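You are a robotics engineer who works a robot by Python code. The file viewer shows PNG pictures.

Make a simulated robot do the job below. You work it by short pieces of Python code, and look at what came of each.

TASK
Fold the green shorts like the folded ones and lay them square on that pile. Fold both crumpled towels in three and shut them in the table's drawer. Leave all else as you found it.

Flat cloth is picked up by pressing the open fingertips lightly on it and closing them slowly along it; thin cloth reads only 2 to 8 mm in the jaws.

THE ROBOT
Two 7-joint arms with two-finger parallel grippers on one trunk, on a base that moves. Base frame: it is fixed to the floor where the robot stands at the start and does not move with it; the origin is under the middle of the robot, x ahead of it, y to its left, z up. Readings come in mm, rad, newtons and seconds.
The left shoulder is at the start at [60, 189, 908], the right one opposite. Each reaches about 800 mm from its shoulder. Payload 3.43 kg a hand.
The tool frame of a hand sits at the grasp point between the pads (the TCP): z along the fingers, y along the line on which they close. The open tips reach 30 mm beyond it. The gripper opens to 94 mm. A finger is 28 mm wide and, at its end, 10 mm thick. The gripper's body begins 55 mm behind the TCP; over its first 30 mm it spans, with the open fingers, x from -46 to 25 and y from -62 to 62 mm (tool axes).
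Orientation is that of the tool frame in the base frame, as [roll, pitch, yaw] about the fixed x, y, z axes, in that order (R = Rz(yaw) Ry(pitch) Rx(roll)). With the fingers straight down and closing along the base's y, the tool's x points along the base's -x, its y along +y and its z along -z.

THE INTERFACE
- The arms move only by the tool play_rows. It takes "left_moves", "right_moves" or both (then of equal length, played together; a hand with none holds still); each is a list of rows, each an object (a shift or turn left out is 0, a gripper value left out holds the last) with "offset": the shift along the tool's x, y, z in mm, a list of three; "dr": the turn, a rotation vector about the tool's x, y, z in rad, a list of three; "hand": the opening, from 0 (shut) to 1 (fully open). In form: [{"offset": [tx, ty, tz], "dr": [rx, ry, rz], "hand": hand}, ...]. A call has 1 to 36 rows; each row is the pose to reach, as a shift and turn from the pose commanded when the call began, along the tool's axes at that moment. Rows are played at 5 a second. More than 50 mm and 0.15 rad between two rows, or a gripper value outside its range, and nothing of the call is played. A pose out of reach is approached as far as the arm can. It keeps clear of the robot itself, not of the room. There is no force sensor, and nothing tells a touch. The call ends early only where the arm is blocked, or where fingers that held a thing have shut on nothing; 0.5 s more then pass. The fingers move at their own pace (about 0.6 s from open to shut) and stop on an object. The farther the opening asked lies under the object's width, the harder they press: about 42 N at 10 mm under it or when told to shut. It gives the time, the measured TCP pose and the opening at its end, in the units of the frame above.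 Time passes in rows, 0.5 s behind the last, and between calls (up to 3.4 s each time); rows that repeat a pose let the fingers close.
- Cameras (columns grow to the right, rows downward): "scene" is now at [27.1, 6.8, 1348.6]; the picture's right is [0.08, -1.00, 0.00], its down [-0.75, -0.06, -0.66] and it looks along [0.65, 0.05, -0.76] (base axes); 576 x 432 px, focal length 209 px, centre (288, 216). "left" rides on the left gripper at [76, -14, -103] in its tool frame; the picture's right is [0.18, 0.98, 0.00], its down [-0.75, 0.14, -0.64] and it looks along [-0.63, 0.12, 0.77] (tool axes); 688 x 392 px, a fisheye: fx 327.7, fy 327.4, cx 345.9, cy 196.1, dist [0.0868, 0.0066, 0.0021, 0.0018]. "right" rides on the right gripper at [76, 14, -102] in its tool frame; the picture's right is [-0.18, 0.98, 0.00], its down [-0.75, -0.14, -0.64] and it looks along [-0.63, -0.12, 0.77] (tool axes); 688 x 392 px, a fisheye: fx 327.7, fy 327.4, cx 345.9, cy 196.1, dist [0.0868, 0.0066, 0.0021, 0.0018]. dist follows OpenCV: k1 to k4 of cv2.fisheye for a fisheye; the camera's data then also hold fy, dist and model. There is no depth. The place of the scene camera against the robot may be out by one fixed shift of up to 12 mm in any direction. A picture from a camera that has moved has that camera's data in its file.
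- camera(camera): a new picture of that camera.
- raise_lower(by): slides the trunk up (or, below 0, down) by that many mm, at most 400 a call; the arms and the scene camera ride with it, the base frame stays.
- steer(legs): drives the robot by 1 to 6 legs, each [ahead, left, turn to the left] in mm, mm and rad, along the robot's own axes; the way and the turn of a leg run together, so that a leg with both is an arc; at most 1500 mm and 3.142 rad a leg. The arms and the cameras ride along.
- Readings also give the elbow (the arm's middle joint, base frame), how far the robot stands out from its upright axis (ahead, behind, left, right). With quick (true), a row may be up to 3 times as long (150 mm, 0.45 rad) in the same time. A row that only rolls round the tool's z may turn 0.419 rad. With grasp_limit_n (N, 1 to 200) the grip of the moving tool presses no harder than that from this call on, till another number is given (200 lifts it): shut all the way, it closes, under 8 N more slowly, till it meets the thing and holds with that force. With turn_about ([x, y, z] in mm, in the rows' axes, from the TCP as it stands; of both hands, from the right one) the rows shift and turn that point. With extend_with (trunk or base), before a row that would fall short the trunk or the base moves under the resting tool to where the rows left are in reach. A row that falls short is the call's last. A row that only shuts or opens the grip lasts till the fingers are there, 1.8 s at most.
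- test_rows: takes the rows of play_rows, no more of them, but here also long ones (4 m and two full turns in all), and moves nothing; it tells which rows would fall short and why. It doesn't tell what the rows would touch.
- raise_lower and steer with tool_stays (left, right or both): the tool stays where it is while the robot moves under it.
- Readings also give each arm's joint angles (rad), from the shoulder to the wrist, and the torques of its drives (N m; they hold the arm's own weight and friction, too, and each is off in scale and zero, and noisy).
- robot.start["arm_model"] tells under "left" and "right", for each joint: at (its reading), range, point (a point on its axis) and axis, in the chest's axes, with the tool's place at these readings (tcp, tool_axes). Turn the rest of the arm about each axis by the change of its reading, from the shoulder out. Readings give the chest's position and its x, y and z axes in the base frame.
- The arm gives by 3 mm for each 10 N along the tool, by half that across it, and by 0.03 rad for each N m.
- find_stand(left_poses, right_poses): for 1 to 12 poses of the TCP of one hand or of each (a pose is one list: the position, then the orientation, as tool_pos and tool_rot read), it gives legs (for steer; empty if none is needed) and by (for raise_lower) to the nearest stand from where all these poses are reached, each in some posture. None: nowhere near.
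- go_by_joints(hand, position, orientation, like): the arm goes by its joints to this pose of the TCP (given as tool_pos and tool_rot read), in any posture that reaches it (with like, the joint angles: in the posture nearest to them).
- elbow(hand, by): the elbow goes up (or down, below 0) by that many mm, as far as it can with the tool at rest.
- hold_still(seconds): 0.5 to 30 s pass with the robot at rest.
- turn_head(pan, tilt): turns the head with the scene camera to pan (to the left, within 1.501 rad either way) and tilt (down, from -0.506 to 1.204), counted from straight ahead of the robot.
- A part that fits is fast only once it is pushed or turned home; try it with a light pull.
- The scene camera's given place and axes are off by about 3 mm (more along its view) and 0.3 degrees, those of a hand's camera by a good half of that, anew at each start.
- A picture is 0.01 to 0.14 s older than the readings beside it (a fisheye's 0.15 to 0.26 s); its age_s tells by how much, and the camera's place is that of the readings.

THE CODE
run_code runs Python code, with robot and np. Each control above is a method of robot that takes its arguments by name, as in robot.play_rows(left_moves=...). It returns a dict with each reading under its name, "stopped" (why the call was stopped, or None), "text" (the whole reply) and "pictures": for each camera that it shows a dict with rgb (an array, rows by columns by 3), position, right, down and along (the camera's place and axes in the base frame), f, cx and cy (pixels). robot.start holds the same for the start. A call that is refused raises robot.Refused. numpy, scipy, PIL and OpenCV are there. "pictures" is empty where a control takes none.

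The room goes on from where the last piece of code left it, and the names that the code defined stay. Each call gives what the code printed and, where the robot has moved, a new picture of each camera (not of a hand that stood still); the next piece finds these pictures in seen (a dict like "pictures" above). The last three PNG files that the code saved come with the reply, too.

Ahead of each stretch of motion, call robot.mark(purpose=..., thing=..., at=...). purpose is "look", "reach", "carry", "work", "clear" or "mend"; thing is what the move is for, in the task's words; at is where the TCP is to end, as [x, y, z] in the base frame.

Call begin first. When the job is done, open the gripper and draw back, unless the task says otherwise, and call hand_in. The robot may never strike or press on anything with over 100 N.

Request:
begin()

```text
The code runs in /workdir/runs/start0.
time_s: 0.0
left_tool_pos: [444.6, 217.7, 822.0]
left_tool_rot: [-3.138, 0.0, -3.135]
left_finger_gap: 94.1
left_joint angles: [0.077, 0.279, 0.274, 1.726, 0.003, 0.862, -0.072]
left_joint torques: [-0.85, -11.04, -8.91, -3.78, 0.21, 0.09, 0.02]
left_elbow: [216.0, 201.1, 1177.1]
right_tool_pos: [325.4, -124.9, 866.8]
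right_tool_rot: [-3.133, -0.005, -3.14]
right_finger_gap: 94.1
right_joint angles: [-0.243, -0.091, 0.234, 2.119, -0.01, 0.887, 0.246]
right_joint torques: [-0.09, -4.68, -6.53, -4.5, -0.11, 0.06, -0.06]
right_elbow: [100.7, -179.0, 1217.9]
trunk travel left (down, up): [-480.0, 510.0]
robot x, y, heading: [-2.8, -3.0, -0.0]
stands out: [490.0, 230.0, 280.0, 270.0]
chest position: [1.1, 0.2, 907.4]
chest axes: [[1.0, 0.0, -0.0011], [0.0, 1.0, -0.0002], [0.0011, 0.0002, 1.0]]
head pan, tilt: [0.077, 0.855]
at 0 s; pictures: scene, right, left
```

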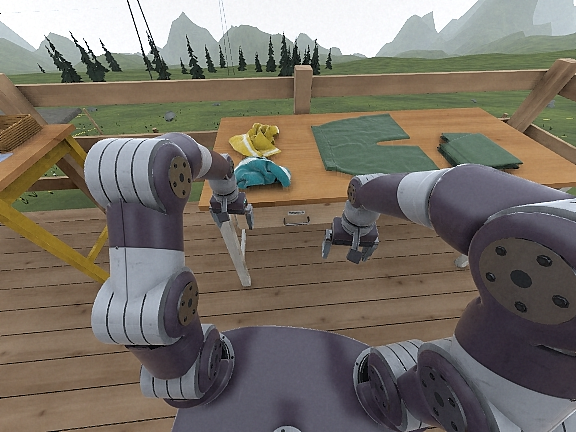

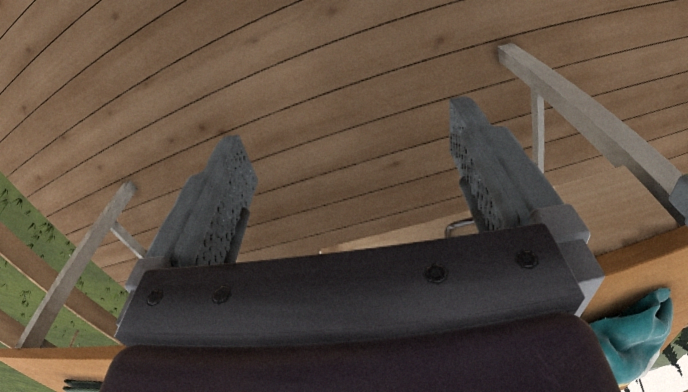

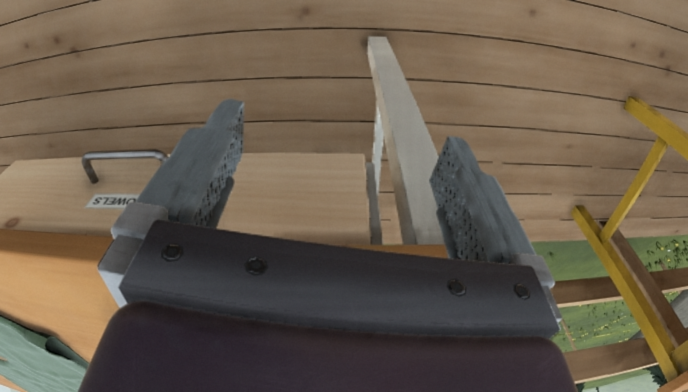

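```python
import json, cv2
from PIL import Image
s=robot.start
for k,v in s.items():
    if k not in('pictures','text'): print(k, v)
for k,p in s['pictures'].items():
    print(k,{a:b for a,b in p.items() if a!='rgb'})
im=s['pictures']['scene']['rgb']
Image.fromarray(im[90:250,180:576]).resize((396*4,160*4),Image.BICUBIC).save('a.png')
import os; print(os.listdir('.'))
```

```text
stopped None
time_s 0.0
left_tool_pos [444.6, 217.7, 822.0]
left_tool_rot [-3.138, 0.0, -3.135]
left_finger_gap 94.1
left_joint angles [0.077, 0.279, 0.274, 1.726, 0.003, 0.862, -0.072]
left_joint torques [-0.85, -11.04, -8.91, -3.78, 0.21, 0.09, 0.02]
left_elbow [216.0, 201.1, 1177.1]
right_tool_pos [325.4, -124.9, 866.8]
right_tool_rot [-3.133, -0.005, -3.14]
right_finger_gap 94.1
right_joint angles [-0.243, -0.091, 0.234, 2.119, -0.01, 0.887, 0.246]
right_joint torques [-0.09, -4.68, -6.53, -4.5, -0.11, 0.06, -0.06]
right_elbow [100.7, -179.0, 1217.9]
trunk travel left (down, up) [-480.0, 510.0]
robot x, y, heading [-2.8, -3.0, -0.0]
stands out [490.0, 230.0, 280.0, 270.0]
chest position [1.1, 0.2, 907.4]
chest axes [[1.0, 0.0, -0.0011], [0.0, 1.0, -0.0002], [0.0011, 0.0002, 1.0]]
head pan, tilt [0.077, 0.855]
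arm_model {'left': {'at': [0.07662, 0.27908, 0.27349, 1.72631, 0.00384, 0.86219, -0.07208], 'range': [[-2.25147, 2.25147], [-0.31416, 2.70526], [-0.45379, 1.65806], [0.03491, 2.56563], [-2.86234, 2.86234], [-2.00713, 0.95993], [-3.00197, 3.00197]], 'point': [[59.1, 188.7, -99.5], [59.0, 188.6, 0.5], [102.4, 192.0, 153.2], [214.8, 200.6, 270.2], [302.9, 207.3, 240.4], [442.3, 218.1, 120.9], [442.5, 217.9, 50.9]], 'axis': [[-0.0011, -0.0002, 1.0], [-0.0765, 0.9971, 0.0001], [-0.0765, 0.9971, 0.0001], [-0.0765, 0.9971, 0.0001], [-0.758, -0.0583, 0.6496], [-0.079, 0.9969, -0.0028], [-0.0018, 0.0027, 1.0]], 'slides': [False, False, False, False, False, False, False], 'tcp': [442.7, 217.5, -84.1], 'tool_axes': [[-1.0, -0.0071, -0.0018], [-0.007, 1.0, -0.0027], [0.0018, -0.0027, -1.0]]}, 'right': {'at': [-0.24173, -0.09093, 0.23422, 2.11813, -0.00977, 0.88575, 0.24644], 'range': [[-2.25147, 2.25147], [-0.31416, 2.70526], [-0.45379, 1.65806], [0.03491, 2.56563], [-2.86234, 2.86234], [-2.00713, 0.95993], [-3.00197, 3.00197]], 'point': [[59.1, -189.0, -99.6], [59.0, -189.0, 0.4], [44.8, -192.5, 158.5], [100.0, -178.9, 310.8], [186.3, -157.6, 282.5], [324.1, -123.6, 165.5], [323.9, -124.2, 95.5]], 'axis': [[0.0011, 0.0002, -1.0], [-0.2395, 0.9709, -0.0001], [-0.2395, 0.9709, -0.0001], [-0.2395, 0.9709, -0.0001], [0.7491, 0.1847, -0.6361], [-0.2455, 0.9694, -0.0077], [-0.0025, -0.0085, -1.0]], 'slides': [False, False, False, False, False, False, False], 'tcp': [323.6, -125.4, -39.5], 'tool_axes': [[-1.0, -0.0016, 0.0025], [-0.0016, 1.0, -0.0085], [-0.0025, -0.0085, -1.0]]}}
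scene {'position': array([  27.1,    6.8, 1348.6]), 'right': array([ 7.610e-02, -9.971e-01,  1.000e-04]), 'down': array([-0.7532, -0.0576, -0.6553]), 'along': array([ 0.6534,  0.0498, -0.7554]), 'f': 208.7, 'cx': 288.0, 'cy': 216.0, 'age_s': 0.05}
right {'position': array([ 249.4, -108.7,  969.8]), 'right': array([ 0.1812,  0.9834, -0.0101]), 'down': array([ 0.7563, -0.1328,  0.6406]), 'along': array([ 0.6285, -0.1237, -0.7679]), 'f': 327.7, 'cx': 345.9, 'cy': 196.1, 'fy': 327.4, 'dist': array([0.0868, 0.0066, 0.0021, 0.0018]), 'model': 'fisheye', 'age_s': 0.249}
left {'position': array([367.7, 203.3, 924.3]), 'right': array([-0.1921,  0.9814, -0.0039]), 'down': array([0.7521, 0.1498, 0.6417]), 'along': array([ 0.6304,  0.1205, -0.7668]), 'f': 327.7, 'cx': 345.9, 'cy': 196.1, 'fy': 327.4, 'dist': array([0.0868, 0.0066, 0.0021, 0.0018]), 'model': 'fisheye', 'age_s': 0.19}
['now.json', '.link', '.new', 'a.png', '.mark', '.shown', 'printed.txt', 'pics']
at 0 s; pictures: a.png
```

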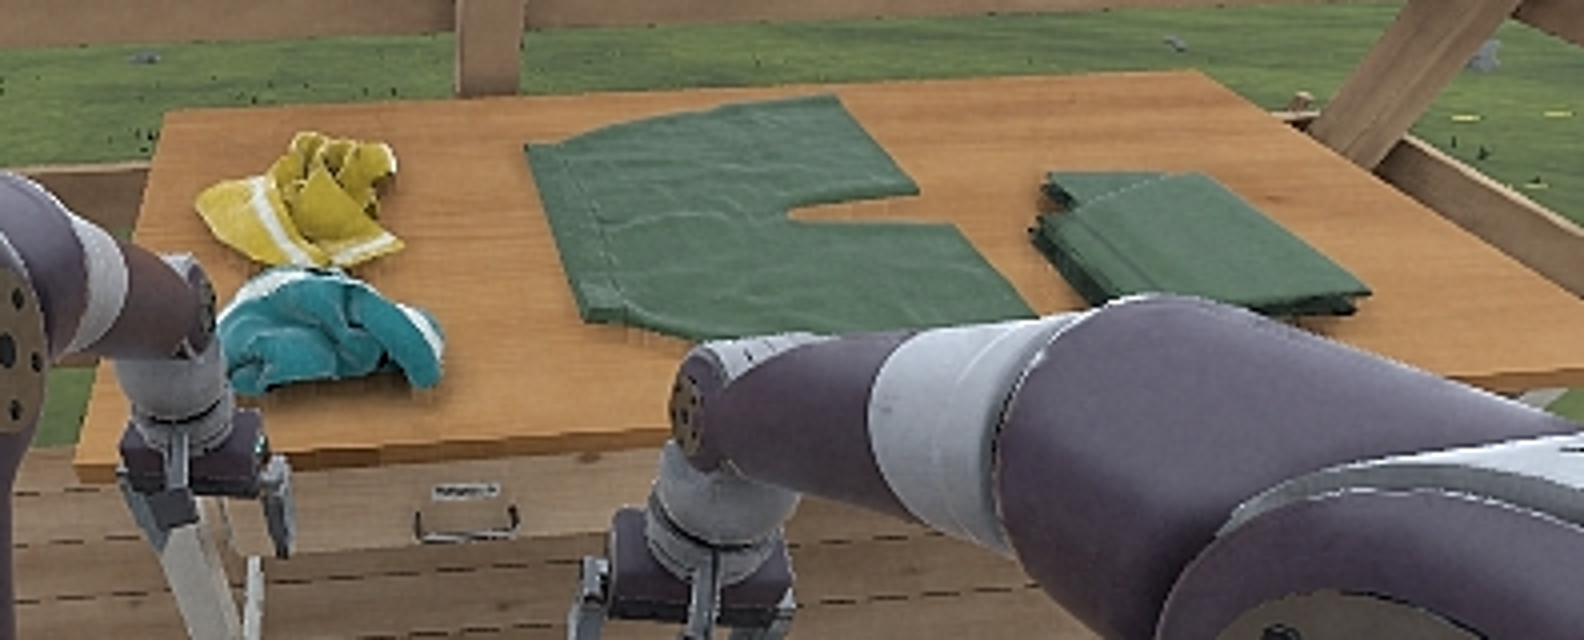

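```python
from scipy.spatial.transform import Rotation as Rot
def ray(p,u,v):
    if p.get('model')=='fisheye':
        x=(u-p['cx'])/p['f']; y=(v-p['cy'])/p['fy']
        rd=np.hypot(x,y); th=rd; k=p['dist']
        for i in range(20):
            f=th*(1+k[0]*th**2+k[1]*th**4+k[2]*th**6+k[3]*th**8)-rd
            df=1+3*k[0]*th**2+5*k[1]*th**4+7*k[2]*th**6+9*k[3]*th**8
            th-=f/df
        s=np.sin(th)/max(rd,1e-9)
        d=np.array(p['right'])*x*s+np.array(p['down'])*y*s+np.array(p['along'])*np.cos(th)
    else:
        d=np.array(p['right'])*(u-p['cx'])/p['f']+np.array(p['down'])*(v-p['cy'])/p['f']+np.array(p['along'])
    return np.array(p['position'],float), d/np.linalg.norm(d)
def proj(p,P):
    P=np.asarray(P,float); D=P-np.array(p['position'])
    x=D@np.array(p['right']); y=D@np.array(p['down']); z=D@np.array(p['along'])
    if p.get('model')=='fisheye':
        r=np.hypot(x,y); th=np.arctan2(r,z); k=p['dist']
        rd=th*(1+k[0]*th**2+k[1]*th**4+k[2]*th**6+k[3]*th**8)
        s=rd/np.maximum(r,1e-9)
        return np.stack([p['cx']+p['f']*x*s,p['cy']+p['fy']*y*s],-1)
    z=np.where(z>1e-6,z,1e-6)
    return np.stack([p['cx']+p['f']*x/z,p['cy']+p['f']*y/z],-1)
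def onz(p,u,v,z):
    o,d=ray(p,u,v); return o+d*(z-o[2])/d[2]
def tri(*obs):
    A=np.zeros((3,3));b=np.zeros(3);rs=[]
    for p,u,v in obs:
        o,d=ray(p,u,v); M=np.eye(3)-np.outer(d,d);A+=M;b+=M@o;rs.append((o,M))
    X=np.linalg.solve(A,b)
    return X.round(1),[round(float(np.linalg.norm(M@(X-o))),1) for o,M in rs]
def crop(p,u0,v0,u1,v1,sc=4,name='a.png',grid=20):
    im=p['rgb'] if isinstance(p,dict) else p
    c=cv2.resize(np.ascontiguousarray(im[v0:v1,u0:u1]),None,fx=sc,fy=sc,interpolation=cv2.INTER_CUBIC)
    if grid:
        for u in range((u0//grid+1)*grid,u1,grid):
            x=int((u-u0+0.5)*sc); cv2.line(c,(x,0),(x,8),(255,0,0),1); cv2.putText(c,str(u),(x-12,20),0,0.4,(255,0,0),1)
        for v in range((v0//grid+1)*grid,v1,grid):
            y=int((v-v0+0.5)*sc); cv2.line(c,(0,y),(8,y),(255,0,0),1); cv2.putText(c,str(v),(10,y+4),0,0.4,(255,0,0),1)
    Image.fromarray(c).save(name)
def top(p,z,x0,x1,y0,y1,sc=1.0,name='t.png',grid=50,marks=None,gain=1.0):
    # top view: up=+x, left=+y
    xs=np.arange(x1,x0,-1/sc); ys=np.arange(y1,y0,-1/sc)
    X,Y=np.meshgrid(xs,ys,indexing='ij')
    uv=proj(p,np.stack([X,Y,np.full_like(X,z)],-1)).astype(np.float32)
    c=cv2.remap(p['rgb'],uv[...,0],uv[...,1],cv2.INTER_CUBIC)
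    if gain!=1: c=np.clip(c*gain,0,255).astype(np.uint8)
    if grid:
        o=c.copy()
        for x in range(int(np.ceil(x0/grid))*grid,int(x1),grid):
            r=int((x1-x)*sc); cv2.line(o,(0,r),(c.shape[1],r),(255,255,255),1)
        for y in range(int(np.ceil(y0/grid))*grid,int(y1),grid):
            q=int((y1-y)*sc); cv2.line(o,(q,0),(q,c.shape[0]),(255,255,255),1)
        c=cv2.addWeighted(c,0.8,o,0.2,0)
        for x in range(int(np.ceil(x0/grid))*grid,int(x1),grid):
            r=int((x1-x)*sc); cv2.putText(c,str(x),(2,r+4),0,0.4,(255,255,0),1)
        for y in range(int(np.ceil(y0/grid))*grid,int(y1),grid):
            q=int((y1-y)*sc); cv2.putText(c,str(y),(q-14,12),0,0.4,(255,255,0),1)
    if marks is not None:
        for m in marks:
            cv2.circle(c,(int((y1-m[1])*sc),int((x1-m[0])*sc)),4,(255,0,0),1)
    if name: Image.fromarray(c).save(name)
    return c
def avgpic(cam,n=6):
    ps=[robot.camera(camera=cam)['pictures'][cam] for i in range(n)]
    p=dict(ps[-1]); p['rgb']=np.mean([q['rgb'].astype(float) for q in ps],0).round().astype(np.uint8); return p
S0=avgpic('scene');L0=avgpic('left',3);R0=avgpic('right',3)
print(robot.camera(camera='scene').keys())
crop(S0,190,170,350,300,7,'a.png',10)
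crop(L0,0,0,688,392,2,'b.png')
crop(R0,0,0,688,392,2,'c.png')
```

```text
dict_keys(['stopped', 'text', 'taken', 'pictures'])
at 0 s; pictures: a.png, b.png, c.png
```

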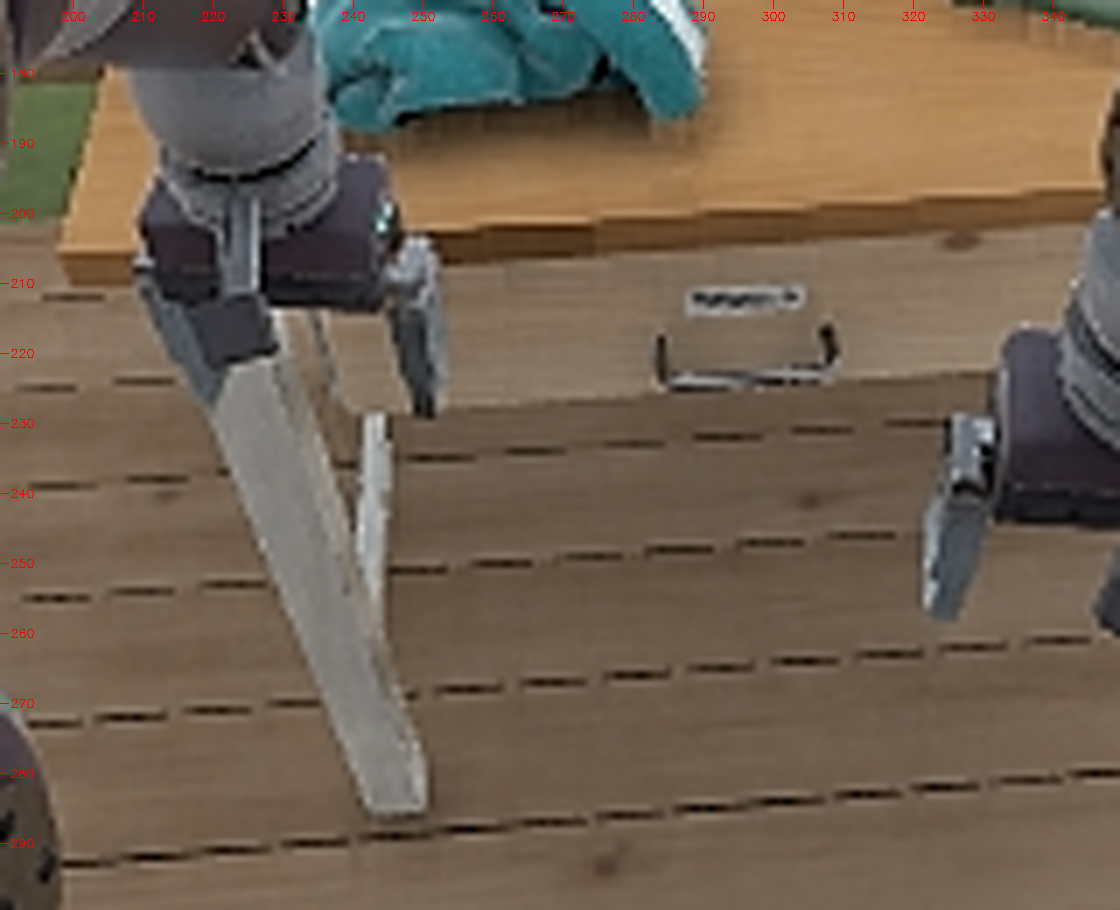

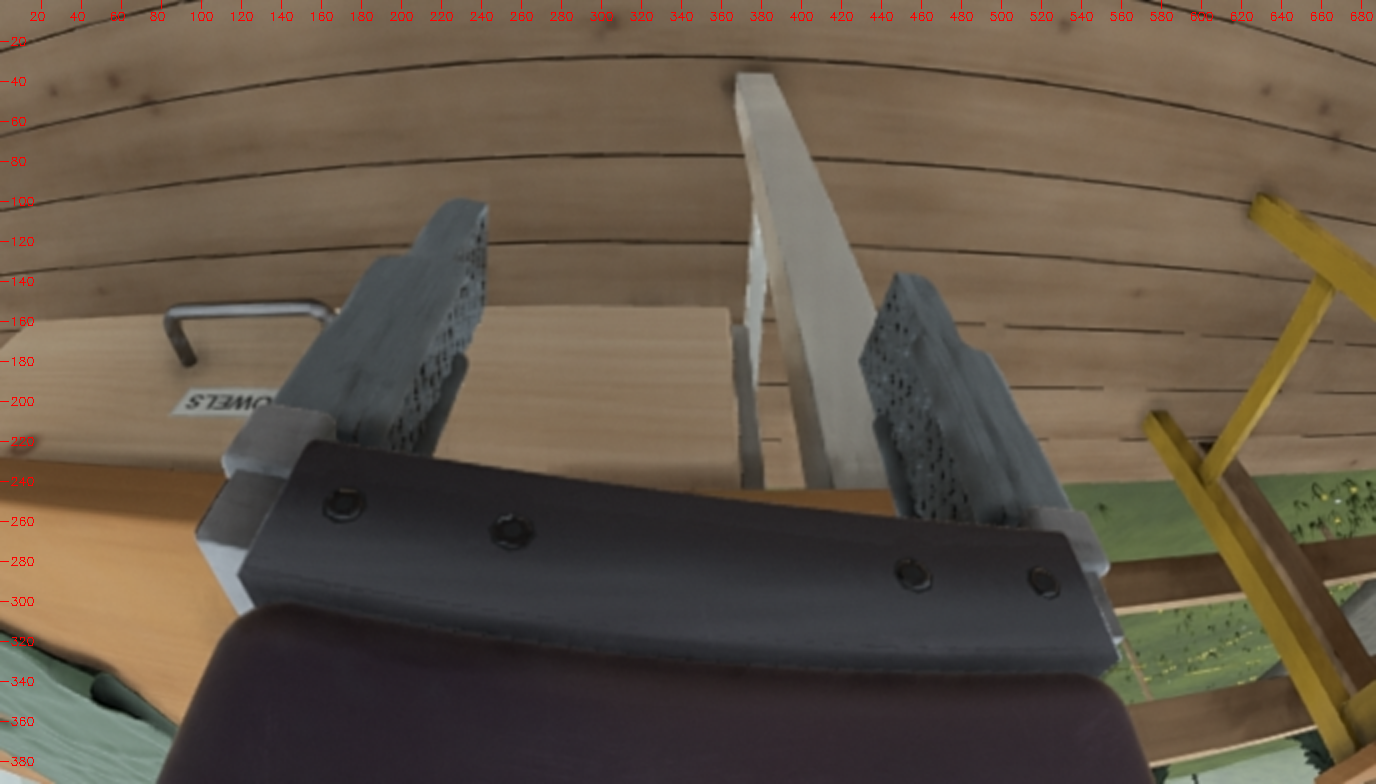

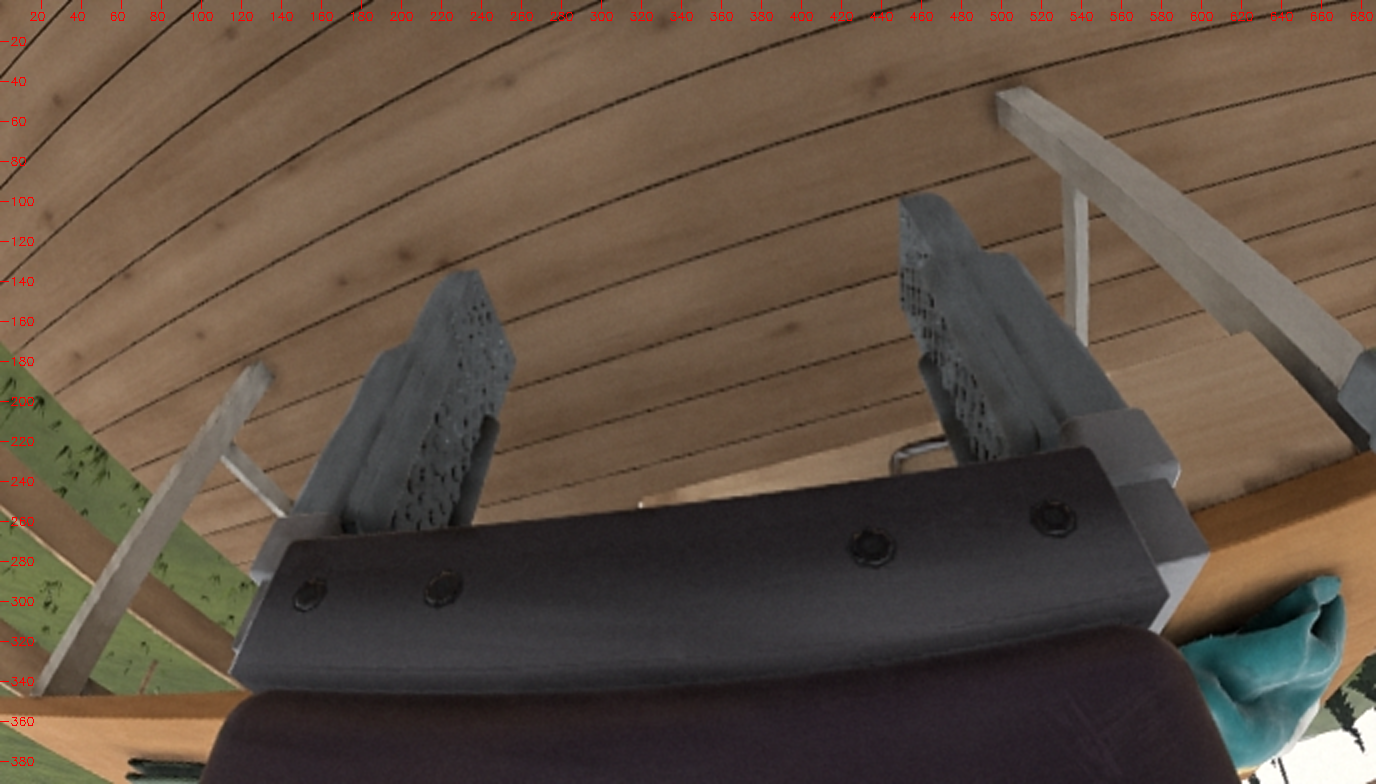

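```python
print('handle base R',tri((S0,307.7,216.8),(L0,94.5,181)))
print('handle corner R',tri((S0,308.5,222.3),(L0,85,156),(R0,447,228)))
print('knot',tri((S0,326.7,204),(L0,11,221)))
print('foot',tri((S0,246,285.5),(L0,377,36),(R0,507,44)))
print('label',tri((S0,304.3,210.3),(L0,85,207)))
print('teal tip',tri((S0,241,188),(R0,662,288)))
print('drawer corner',tri((S0,239,228.5),(L0,364,153),(R0,553,186)))
for z in (700,720,740,760,780):
    print(z, [onz(S0,*uv,z).round() for uv in [(198.3,205.8),(300,199.5),(221,117.5),(479,107.5),(560,183)]], onz(L0,0,246,z).round(), onz(L0,80,253,z).round(), onz(R0,60,357,z).round(),onz(R0,650,264,z).round())
```

```text
handle base R (array([603.4, -32.5, 680.9]), [2.3, 2.3])
handle corner R (array([572. , -36.2, 677.1]), [6.1, 1.5, 5.0])
knot (array([ 615.2, -103.2,  750.7]), [2.9, 2.9])
foot (array([547.8, 320. ,  13.3]), [10.2, 1.3, 11.4])
label (array([600.4, -16. , 723.4]), [2.3, 2.3])
teal tip (array([624.8, 240.6, 798.6]), [7.4, 7.4])
drawer corner (array([710.4, 300.8, 424.7]), [30.4, 32.2, 40.5])
700 [array([617., 438., 700.]), array([688.,   4., 700.]), array([1458.,  584.,  700.]), array([ 1771., -1296.,   700.]), array([  895., -1228.,   700.])] [ 752. -258.  700.] [716. -85. 700.] [  977. -1185.   700.] [713. 341. 700.]
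720 [array([598., 425., 720.]), array([668.,   4., 720.]), array([1414.,  566.,  720.]), array([ 1717., -1256.,   720.]), array([  868., -1190.,   720.])] [ 718. -217.  720.] [685. -59. 720.] [  923. -1105.   720.] [679. 308. 720.]
740 [array([580., 412., 740.]), array([648.,   4., 740.]), array([1370.,  548.,  740.]), array([ 1663., -1216.,   740.]), array([  841., -1152.,   740.])] [ 683. -175.  740.] [654. -33. 740.] [  869. -1025.   740.] [644. 274. 740.]
760 [array([562., 398., 760.]), array([627.,   4., 760.]), array([1326.,  531.,  760.]), array([ 1609., -1175.,   760.]), array([  814., -1114.,   760.])] [ 649. -134.  760.] [623.  -8. 760.] [ 815. -946.  760.] [610. 241. 760.]
780 [array([544., 385., 780.]), array([607.,   4., 780.]), array([1282.,  513.,  780.]), array([ 1556., -1135.,   780.]), array([  788., -1076.,   780.])] [615. -93. 780.] [592.  18. 780.] [ 761. -866.  780.] [576. 208. 780.]
at 0 s; pictures: none, as the robot has not moved
```

```python
top(S0,775,450,1650,-1250,650,0.8,'a.png',100)
crop(S0,425,120,535,185,12,'b.png',10)
crop(S0,215,110,305,200,11,'c.png',10)
```

```text
at 0 s; pictures: a.png, b.png, c.png
```

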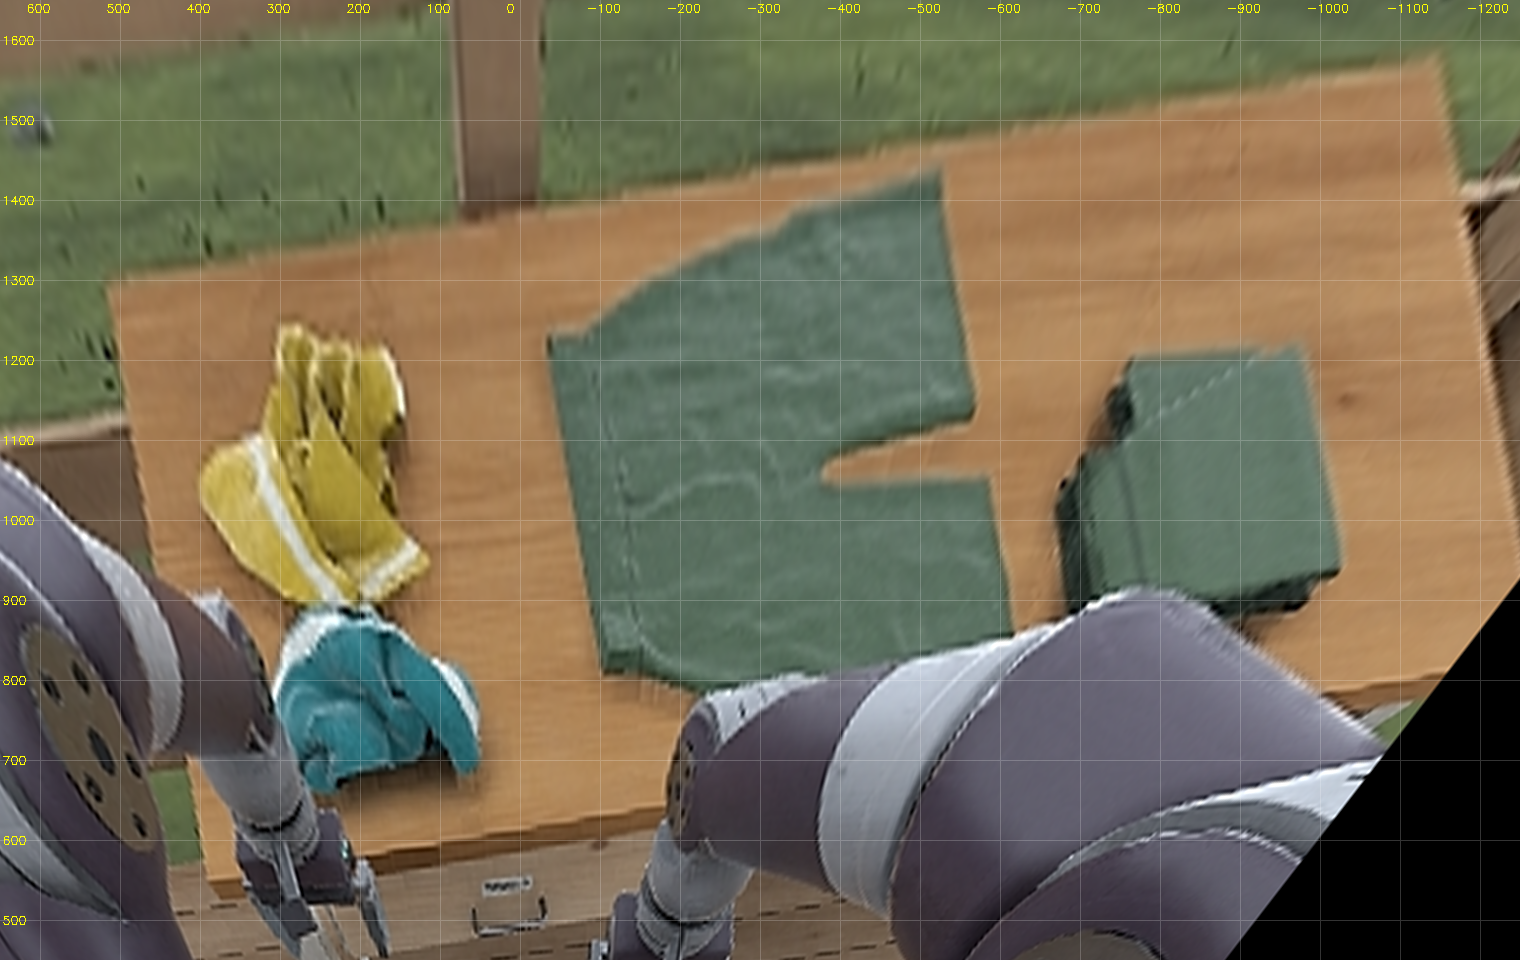

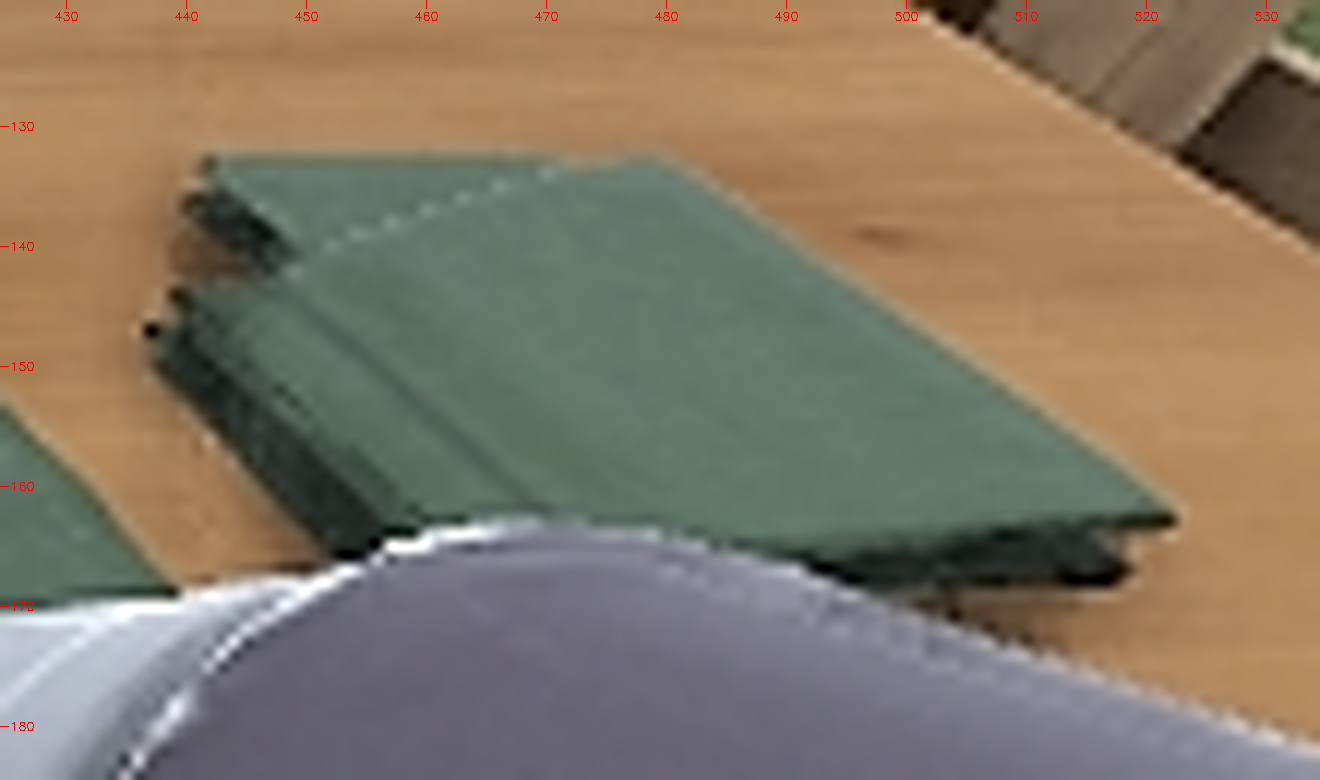

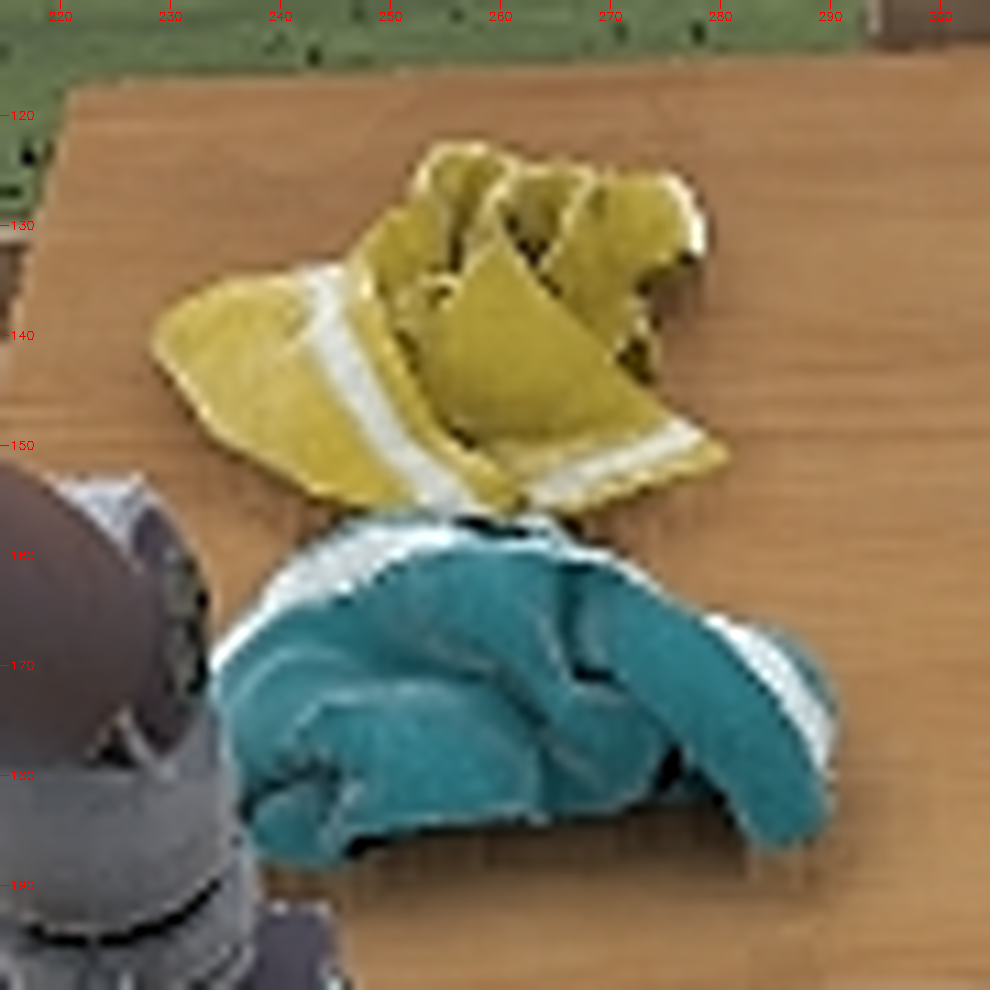

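```python
from scipy.optimize import least_squares
AM=robot.start['arm_model']
def fk(side,q,allpts=False):
    m=AM[side]; R=np.eye(3); t=np.zeros(3); pts=[]
    for i in range(7):
        p=np.array(m['point'][i]); ax=np.array(m['axis'][i]); ax=ax/np.linalg.norm(ax)
        pts.append(R@p+t)
        Ri=Rot.from_rotvec(ax*(q[i]-m['at'][i])).as_matrix()
        t=R@(p-Ri@p)+t; R=R@Ri
    P=R@np.array(m['tcp'])+t; Rt=R@np.array(m['tool_axes']).T
    return (P,Rt,np.array(pts)) if allpts else (P,Rt)
def ik(side,P,R,q0=None):
    m=AM[side]; rg=np.array(m['range']); q0=np.array(m['at'] if q0 is None else q0)
    q0=np.clip(q0,rg[:,0]+.03,rg[:,1]-.03)
    def f(q):
        p,r=fk(side,q); return np.r_[p-P,200*Rot.from_matrix(r@R.T).as_rotvec(),0.3*(q-q0)]
    r=least_squares(f,q0,bounds=(rg[:,0]+.02,rg[:,1]-.02)); return r.x,np.linalg.norm(r.fun[:6])
RD=np.array([[-1,0,0],[0,1,0],[0,0,-1.]])
def Rz(a): return Rot.from_euler('z',a).as_matrix()
def Ry(a): return Rot.from_euler('y',a).as_matrix()
def Rx(a): return Rot.from_euler('x',a).as_matrix()
for sh in (908,1000,1100,1200):
  for tilt in (0,0.35,0.7):
    ok=[]
    for d in range(100,850,25):
        q,e=ik('left',np.array([59+d,189,805-sh]),Ry(-tilt)@RD)
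        if e<2: ok.append(d)
    print(sh,tilt,min(ok),max(ok))
print(onz(S0,246,285.5,0), onz(S0,462,266,0), onz(R0,128,182,0),onz(R0,507,44,0),onz(L0,377,36,0))
for z in (200,300,400): print(onz(S0,270,325,z))
```

```text
908 0 175 450
908 0.35 250 625
908 0.7 300 725
1000 0 125 525
1000 0.35 200 650
1000 0.7 200 725
1100 0 100 550
1100 0.35 100 650
1100 0.7 100 700
1200 0 100 550
1200 0.35 100 625
1200 0.7 100 675
[563.49481168 327.14806102   0.        ] [  820.01324397 -1168.85130135     0.        ] [ 8.08963449e+02 -1.15245939e+03  1.13686838e-13] [540.44783077 320.55477404   0.        ] [551.64450531 322.19450641   0.        ]
[292.3170862  117.42077683 200.        ]
[269.22662075 107.78985425 300.        ]
[246.13615529  98.15893166 400.        ]
at 0 s; pictures: none, as the robot has not moved
```

```python
TH=0.167
RT=Rz(TH)
def T2B(p): return RT@np.asarray(p,float)
def B2T(p): return RT.T@np.asarray(p,float)
def picT(p):
    q=dict(p)
    for k in('position','right','down','along'): q[k]=RT.T@np.array(p[k],float)
    return q
ST={'last':robot.start}
def show(r):
    ST['last']=r
    for s in('left','right'):
        print(s,'T',B2T(r[s+'_tool_pos']).round(1),'rot',r[s+'_tool_rot'],'gap',r[s+'_finger_gap'],'q',r[s+'_joint angles'])
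    x,y,h=r['robot x, y, heading']; print('t',r['time_s'],'base T',B2T([x,y,0])[:2].round(1),round(h-TH,3),'chest z',r['chest position'][2],'stopped',r['stopped'])
def leg_to(a,b,h=0):
    x,y,h0=ST['last']['robot x, y, heading']
    g=T2B([a,b,0]); d=Rz(-h0)@(g-np.array([x,y,0])); t=TH+h-h0
    if abs(t)<1e-4: V=np.eye(2)
    else: V=np.array([[np.sin(t)/t,-(1-np.cos(t))/t],[(1-np.cos(t))/t,np.sin(t)/t]])
    v=np.linalg.solve(V,d[:2]); return [float(v[0]),float(v[1]),float(t)]
S0T=picT(S0)
for n,uv in dict(wfar=(311.5,126),wnear=(326.5,170),hfar=(389,113.5),hin1=(409.5,138),hin2=(418,146),crotch=(376.5,143)).items(): print(n,onz(S0T,*uv,778).round())
robot.mark(purpose='reach',thing='green shorts',at=T2B([790,-260,1000]).tolist())
r=robot.raise_lower(by=200); show(r)
r=robot.steer(legs=[leg_to(390,-500)]); show(r); print(r['text'])
```

```text
wfar [1195. -241.  778.]
wnear [ 777. -239.  778.]
hfar [1315. -755.  778.]
hin1 [1013. -741.  778.]
hin2 [ 932. -747.  778.]
crotch [ 979. -546.  778.]
left T [ 474.9  141.1 1021.6] rot [-3.138, -0.002, -3.135] gap 94.1 q [0.077, 0.284, 0.265, 1.731, 0.003, 0.862, -0.073]
right T [ 300.5 -177.2 1066.1] rot [-3.133, -0.007, -3.14] gap 94.1 q [-0.243, -0.089, 0.236, 2.117, -0.01, 0.885, 0.246]
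t 3.0 base T [-3.3 -2.5] -0.167 chest z 1107.3 stopped None
left T [ 845.2 -279.1 1021.9] rot [-3.138, -0.002, -2.962] gap 94.1 q [0.077, 0.284, 0.264, 1.73, 0.003, 0.864, -0.073]
right T [ 728.1 -622.5 1066.4] rot [-3.133, -0.007, -2.967] gap 94.1 q [-0.243, -0.089, 0.236, 2.117, -0.01, 0.887, 0.246]
t 7.0 base T [ 399.5 -495. ] 0.006 chest z 1107.6 stopped None
time_s: 7.0
left_tool_pos: [879.8, -134.7, 1021.9]
left_tool_rot: [-3.138, -0.002, -2.962]
left_finger_gap: 94.1
left_joint angles: [0.077, 0.284, 0.264, 1.73, 0.003, 0.864, -0.073]
left_joint torques: [-0.82, -11.91, -8.85, -3.92, 0.17, 0.1, 0.04]
left_elbow: [657.1, -190.0, 1377.9]
right_tool_pos: [821.4, -492.8, 1066.4]
right_tool_rot: [-3.133, -0.007, -2.967]
right_finger_gap: 94.1
right_joint angles: [-0.243, -0.089, 0.236, 2.117, -0.01, 0.887, 0.246]
right_joint torques: [0.0, -4.74, -6.63, -4.47, -0.08, 0.06, -0.09]
right_elbow: [610.1, -584.0, 1417.9]
trunk travel left (down, up): [-680.0, 310.0]
robot x, y, heading: [476.2, -421.7, 0.173]
stands out: [490.0, 260.0, 280.0, 270.0]
chest position: [480.1, -425.4, 1107.6]
chest axes: [[0.9852, 0.1716, -0.0015], [-0.1716, 0.9852, 0.0], [0.0015, 0.0002, 1.0]]
head pan, tilt: [0.077, 0.855]
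at 7 s; pictures: scene, right, left
```

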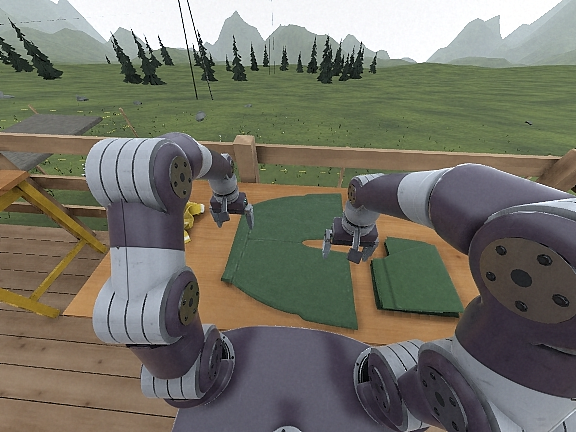

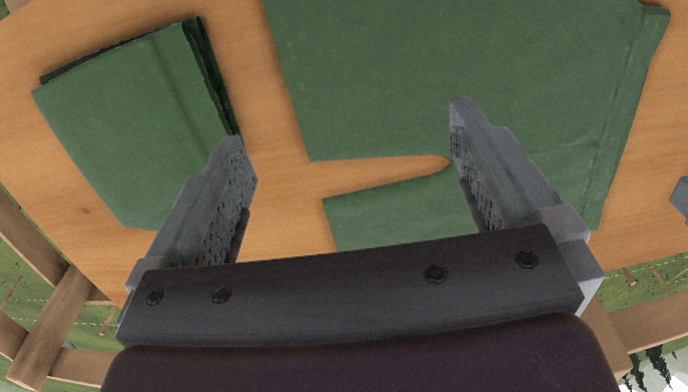

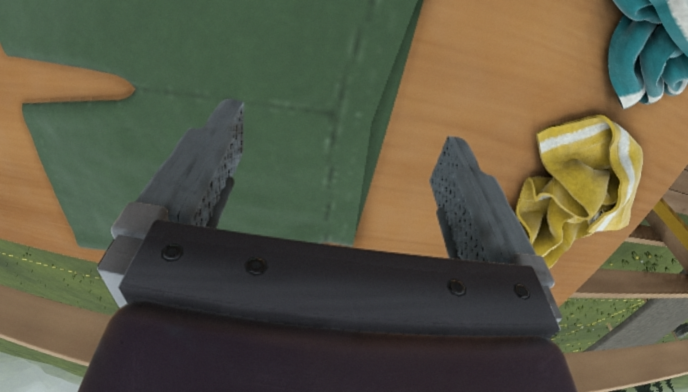

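```python
def grab(n=4):
    return [picT(avgpic(c,n if c=='scene' else 2)) for c in('scene','left','right')]
S1,L1,R1=grab()
crop(S1,200,180,480,340,5,'a.png',10)
crop(L1,0,0,688,392,2,'b.png')
crop(R1,0,0,688,392,2,'c.png')
```

```text
at 7 s; pictures: a.png, b.png, c.png
```

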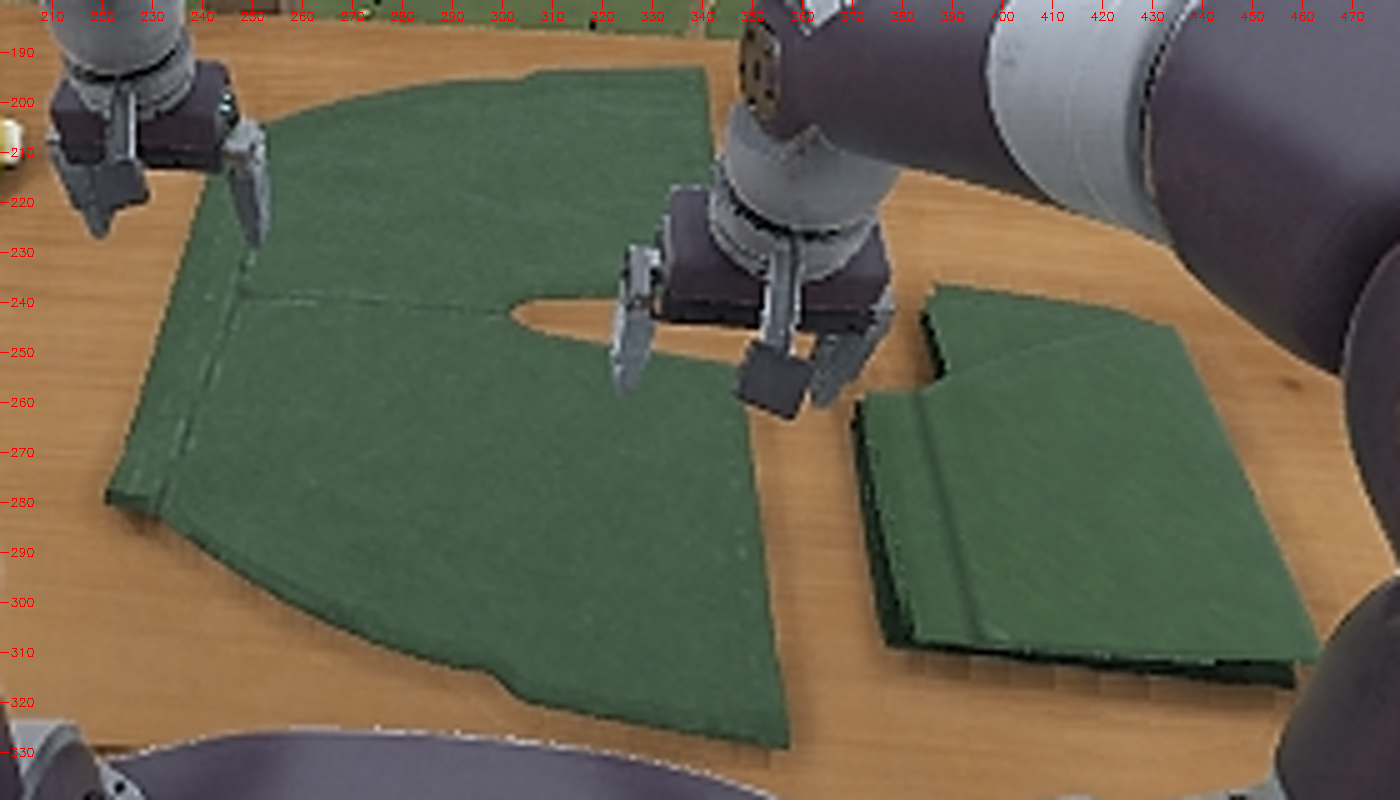

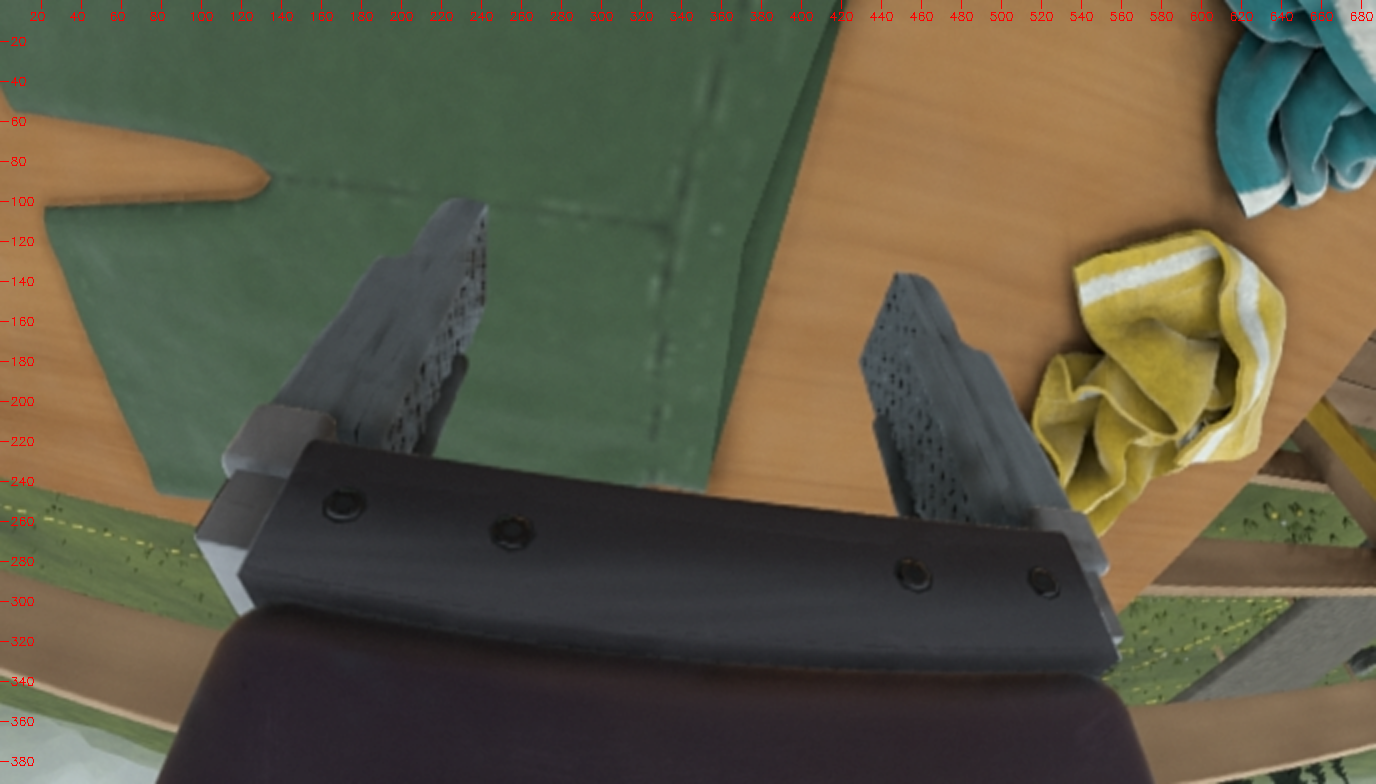

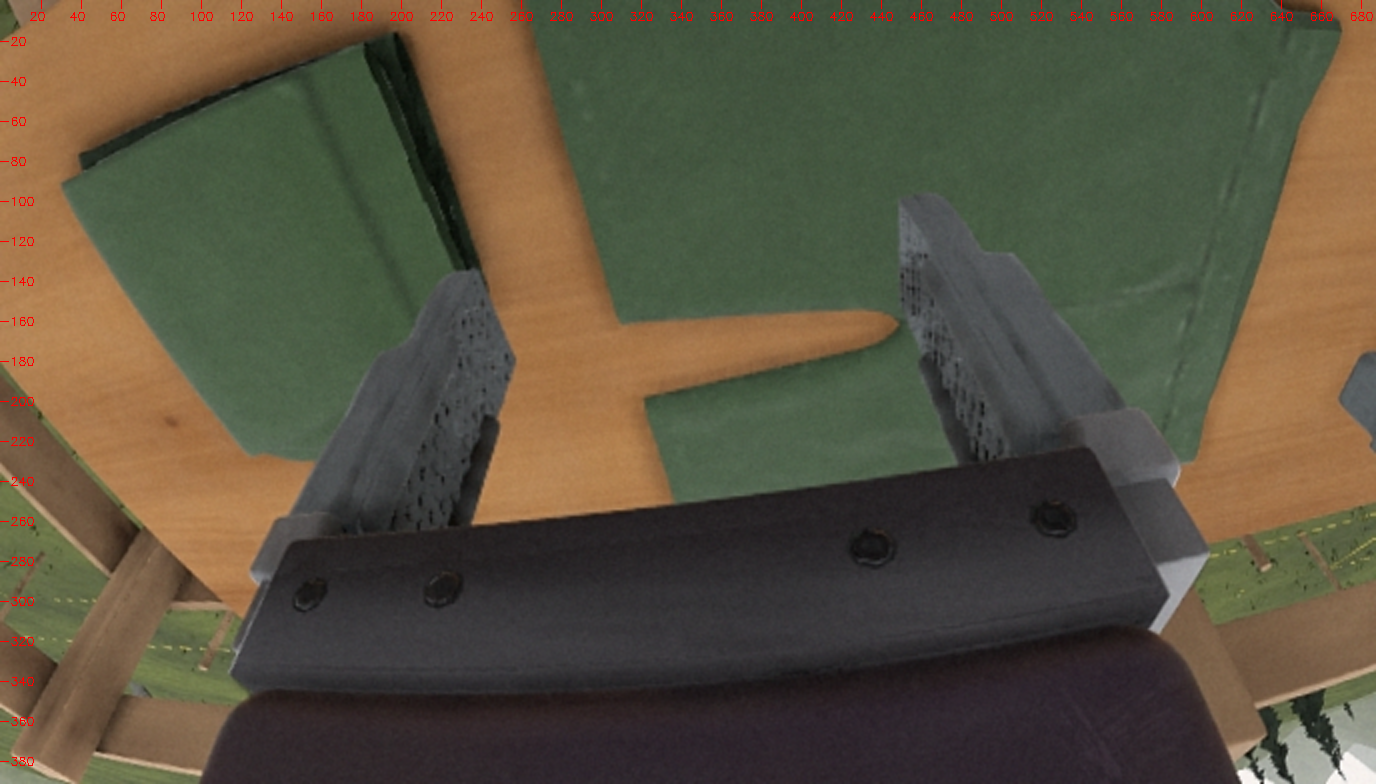

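```python
print('crotch',tri((L1,134.5,89),(R1,449,161.5)),tri((S1,301.3,242.3),(L1,134.5,89),(R1,449,161.5)),tri((S1,301.3,242.3),(S0T,376.5,143)))
print('far inner hem',tri((L1,22,103),(R1,321.5,198.5)),tri((L1,22,103),(R1,321.5,198.5),(S0T,409.5,138)))
print('far outer hem',tri((L1,77,245.5),(S1,340.5,193),(S0T,389,113.5)))
print('knot',tri((R1,85.5,210.5),(S1,457.5,256)),tri((R1,85.5,210.5),(S1,457.5,256),(S0T,497,139)))
print('waist near',tri((R1,669.5,14),(S1,220.7,277.8)),tri((R1,669.5,14),(S1,220.7,277.8),(S0T,326.5,168.5)))
print('waist far',tri((R1,597,229.5),(L1,353,245)),tri((R1,597,229.5),(L1,353,245),(S0T,311.5,126)))
print('pile near right top',tri((R1,30.5,91.5),(S1,463.5,311.5),(S0T,522.5,162.5)))
print('pile near right bottom',tri((R1,39,77),(S1,458.5,317),(S0T,518.5,167.5)))
print('pile far right top',tri((R1,123,226.5),(S1,434,245),(S0T,479.5,132.5)))
print('pile near left top',tri((R1,181,21),(S1,382,306.5)))
print('pile near left bottom',tri((R1,197.5,15.5),(S1,377,308.5)))
print('pile far left top',tri((S0T,442,132.5),(S1,386.5,236.3)))
print('pile waist far top',tri((S0T,439.5,143),(S1,372,258.5)))
top(S1,780,560,1400,-1250,-150,1.2,'a.png',50)
top(R1,780,560,1400,-1250,-150,1.2,'b.png',50)
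top(L1,780,560,1400,-800,400,1.2,'c.png',50)
```

```text
crotch (array([ 928.4, -511.4,  789.6]), [3.7, 3.7]) (array([ 930. , -510.1,  792.6]), [5.9, 1.3, 6.7]) (array([ 919.4, -509.5,  815.6]), [2.2, 2.2])
far inner hem (array([ 965.7, -704.9,  788.5]), [3.2, 3.2]) (array([ 960.5, -700.5,  800.4]), [5.8, 6.7, 7.4])
far outer hem (array([1240.6, -701. ,  810.4]), [6.3, 4.9, 8.8])
knot (array([  909. , -1138.7,   805.2]), [4.0, 4.0]) (array([  906.5, -1133. ,   810. ]), [4.7, 3.6, 1.5])
waist near (array([ 731.7, -221. ,  816.6]), [8.0, 8.0]) (array([ 730.9, -223.1,  819.7]), [8.3, 7.8, 0.7])
waist far (array([1115.8, -213.3,  802.8]), [3.8, 3.8]) (array([1103.3, -220.9,  816.9]), [7.7, 4.3, 5.3])
pile near right top (array([  679.3, -1041.5,   835.5]), [2.3, 4.0, 2.2])
pile near right bottom (array([  667.5, -1029.6,   819.4]), [1.6, 2.6, 1.1])
pile far right top (array([  935. , -1041.5,   833.8]), [4.6, 3.9, 0.7])
pile near left top (array([ 667.9, -770.1,  862.5]), [1.0, 1.0])
pile near left bottom (array([ 668.9, -762.8,  838.6]), [0.4, 0.4])
pile far left top (array([ 970.9, -867.2,  826.2]), [3.4, 3.4])
pile waist far top (array([ 854.2, -781. ,  837.4]), [0.6, 0.6])
at 7 s; pictures: a.png, b.png, c.png
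```

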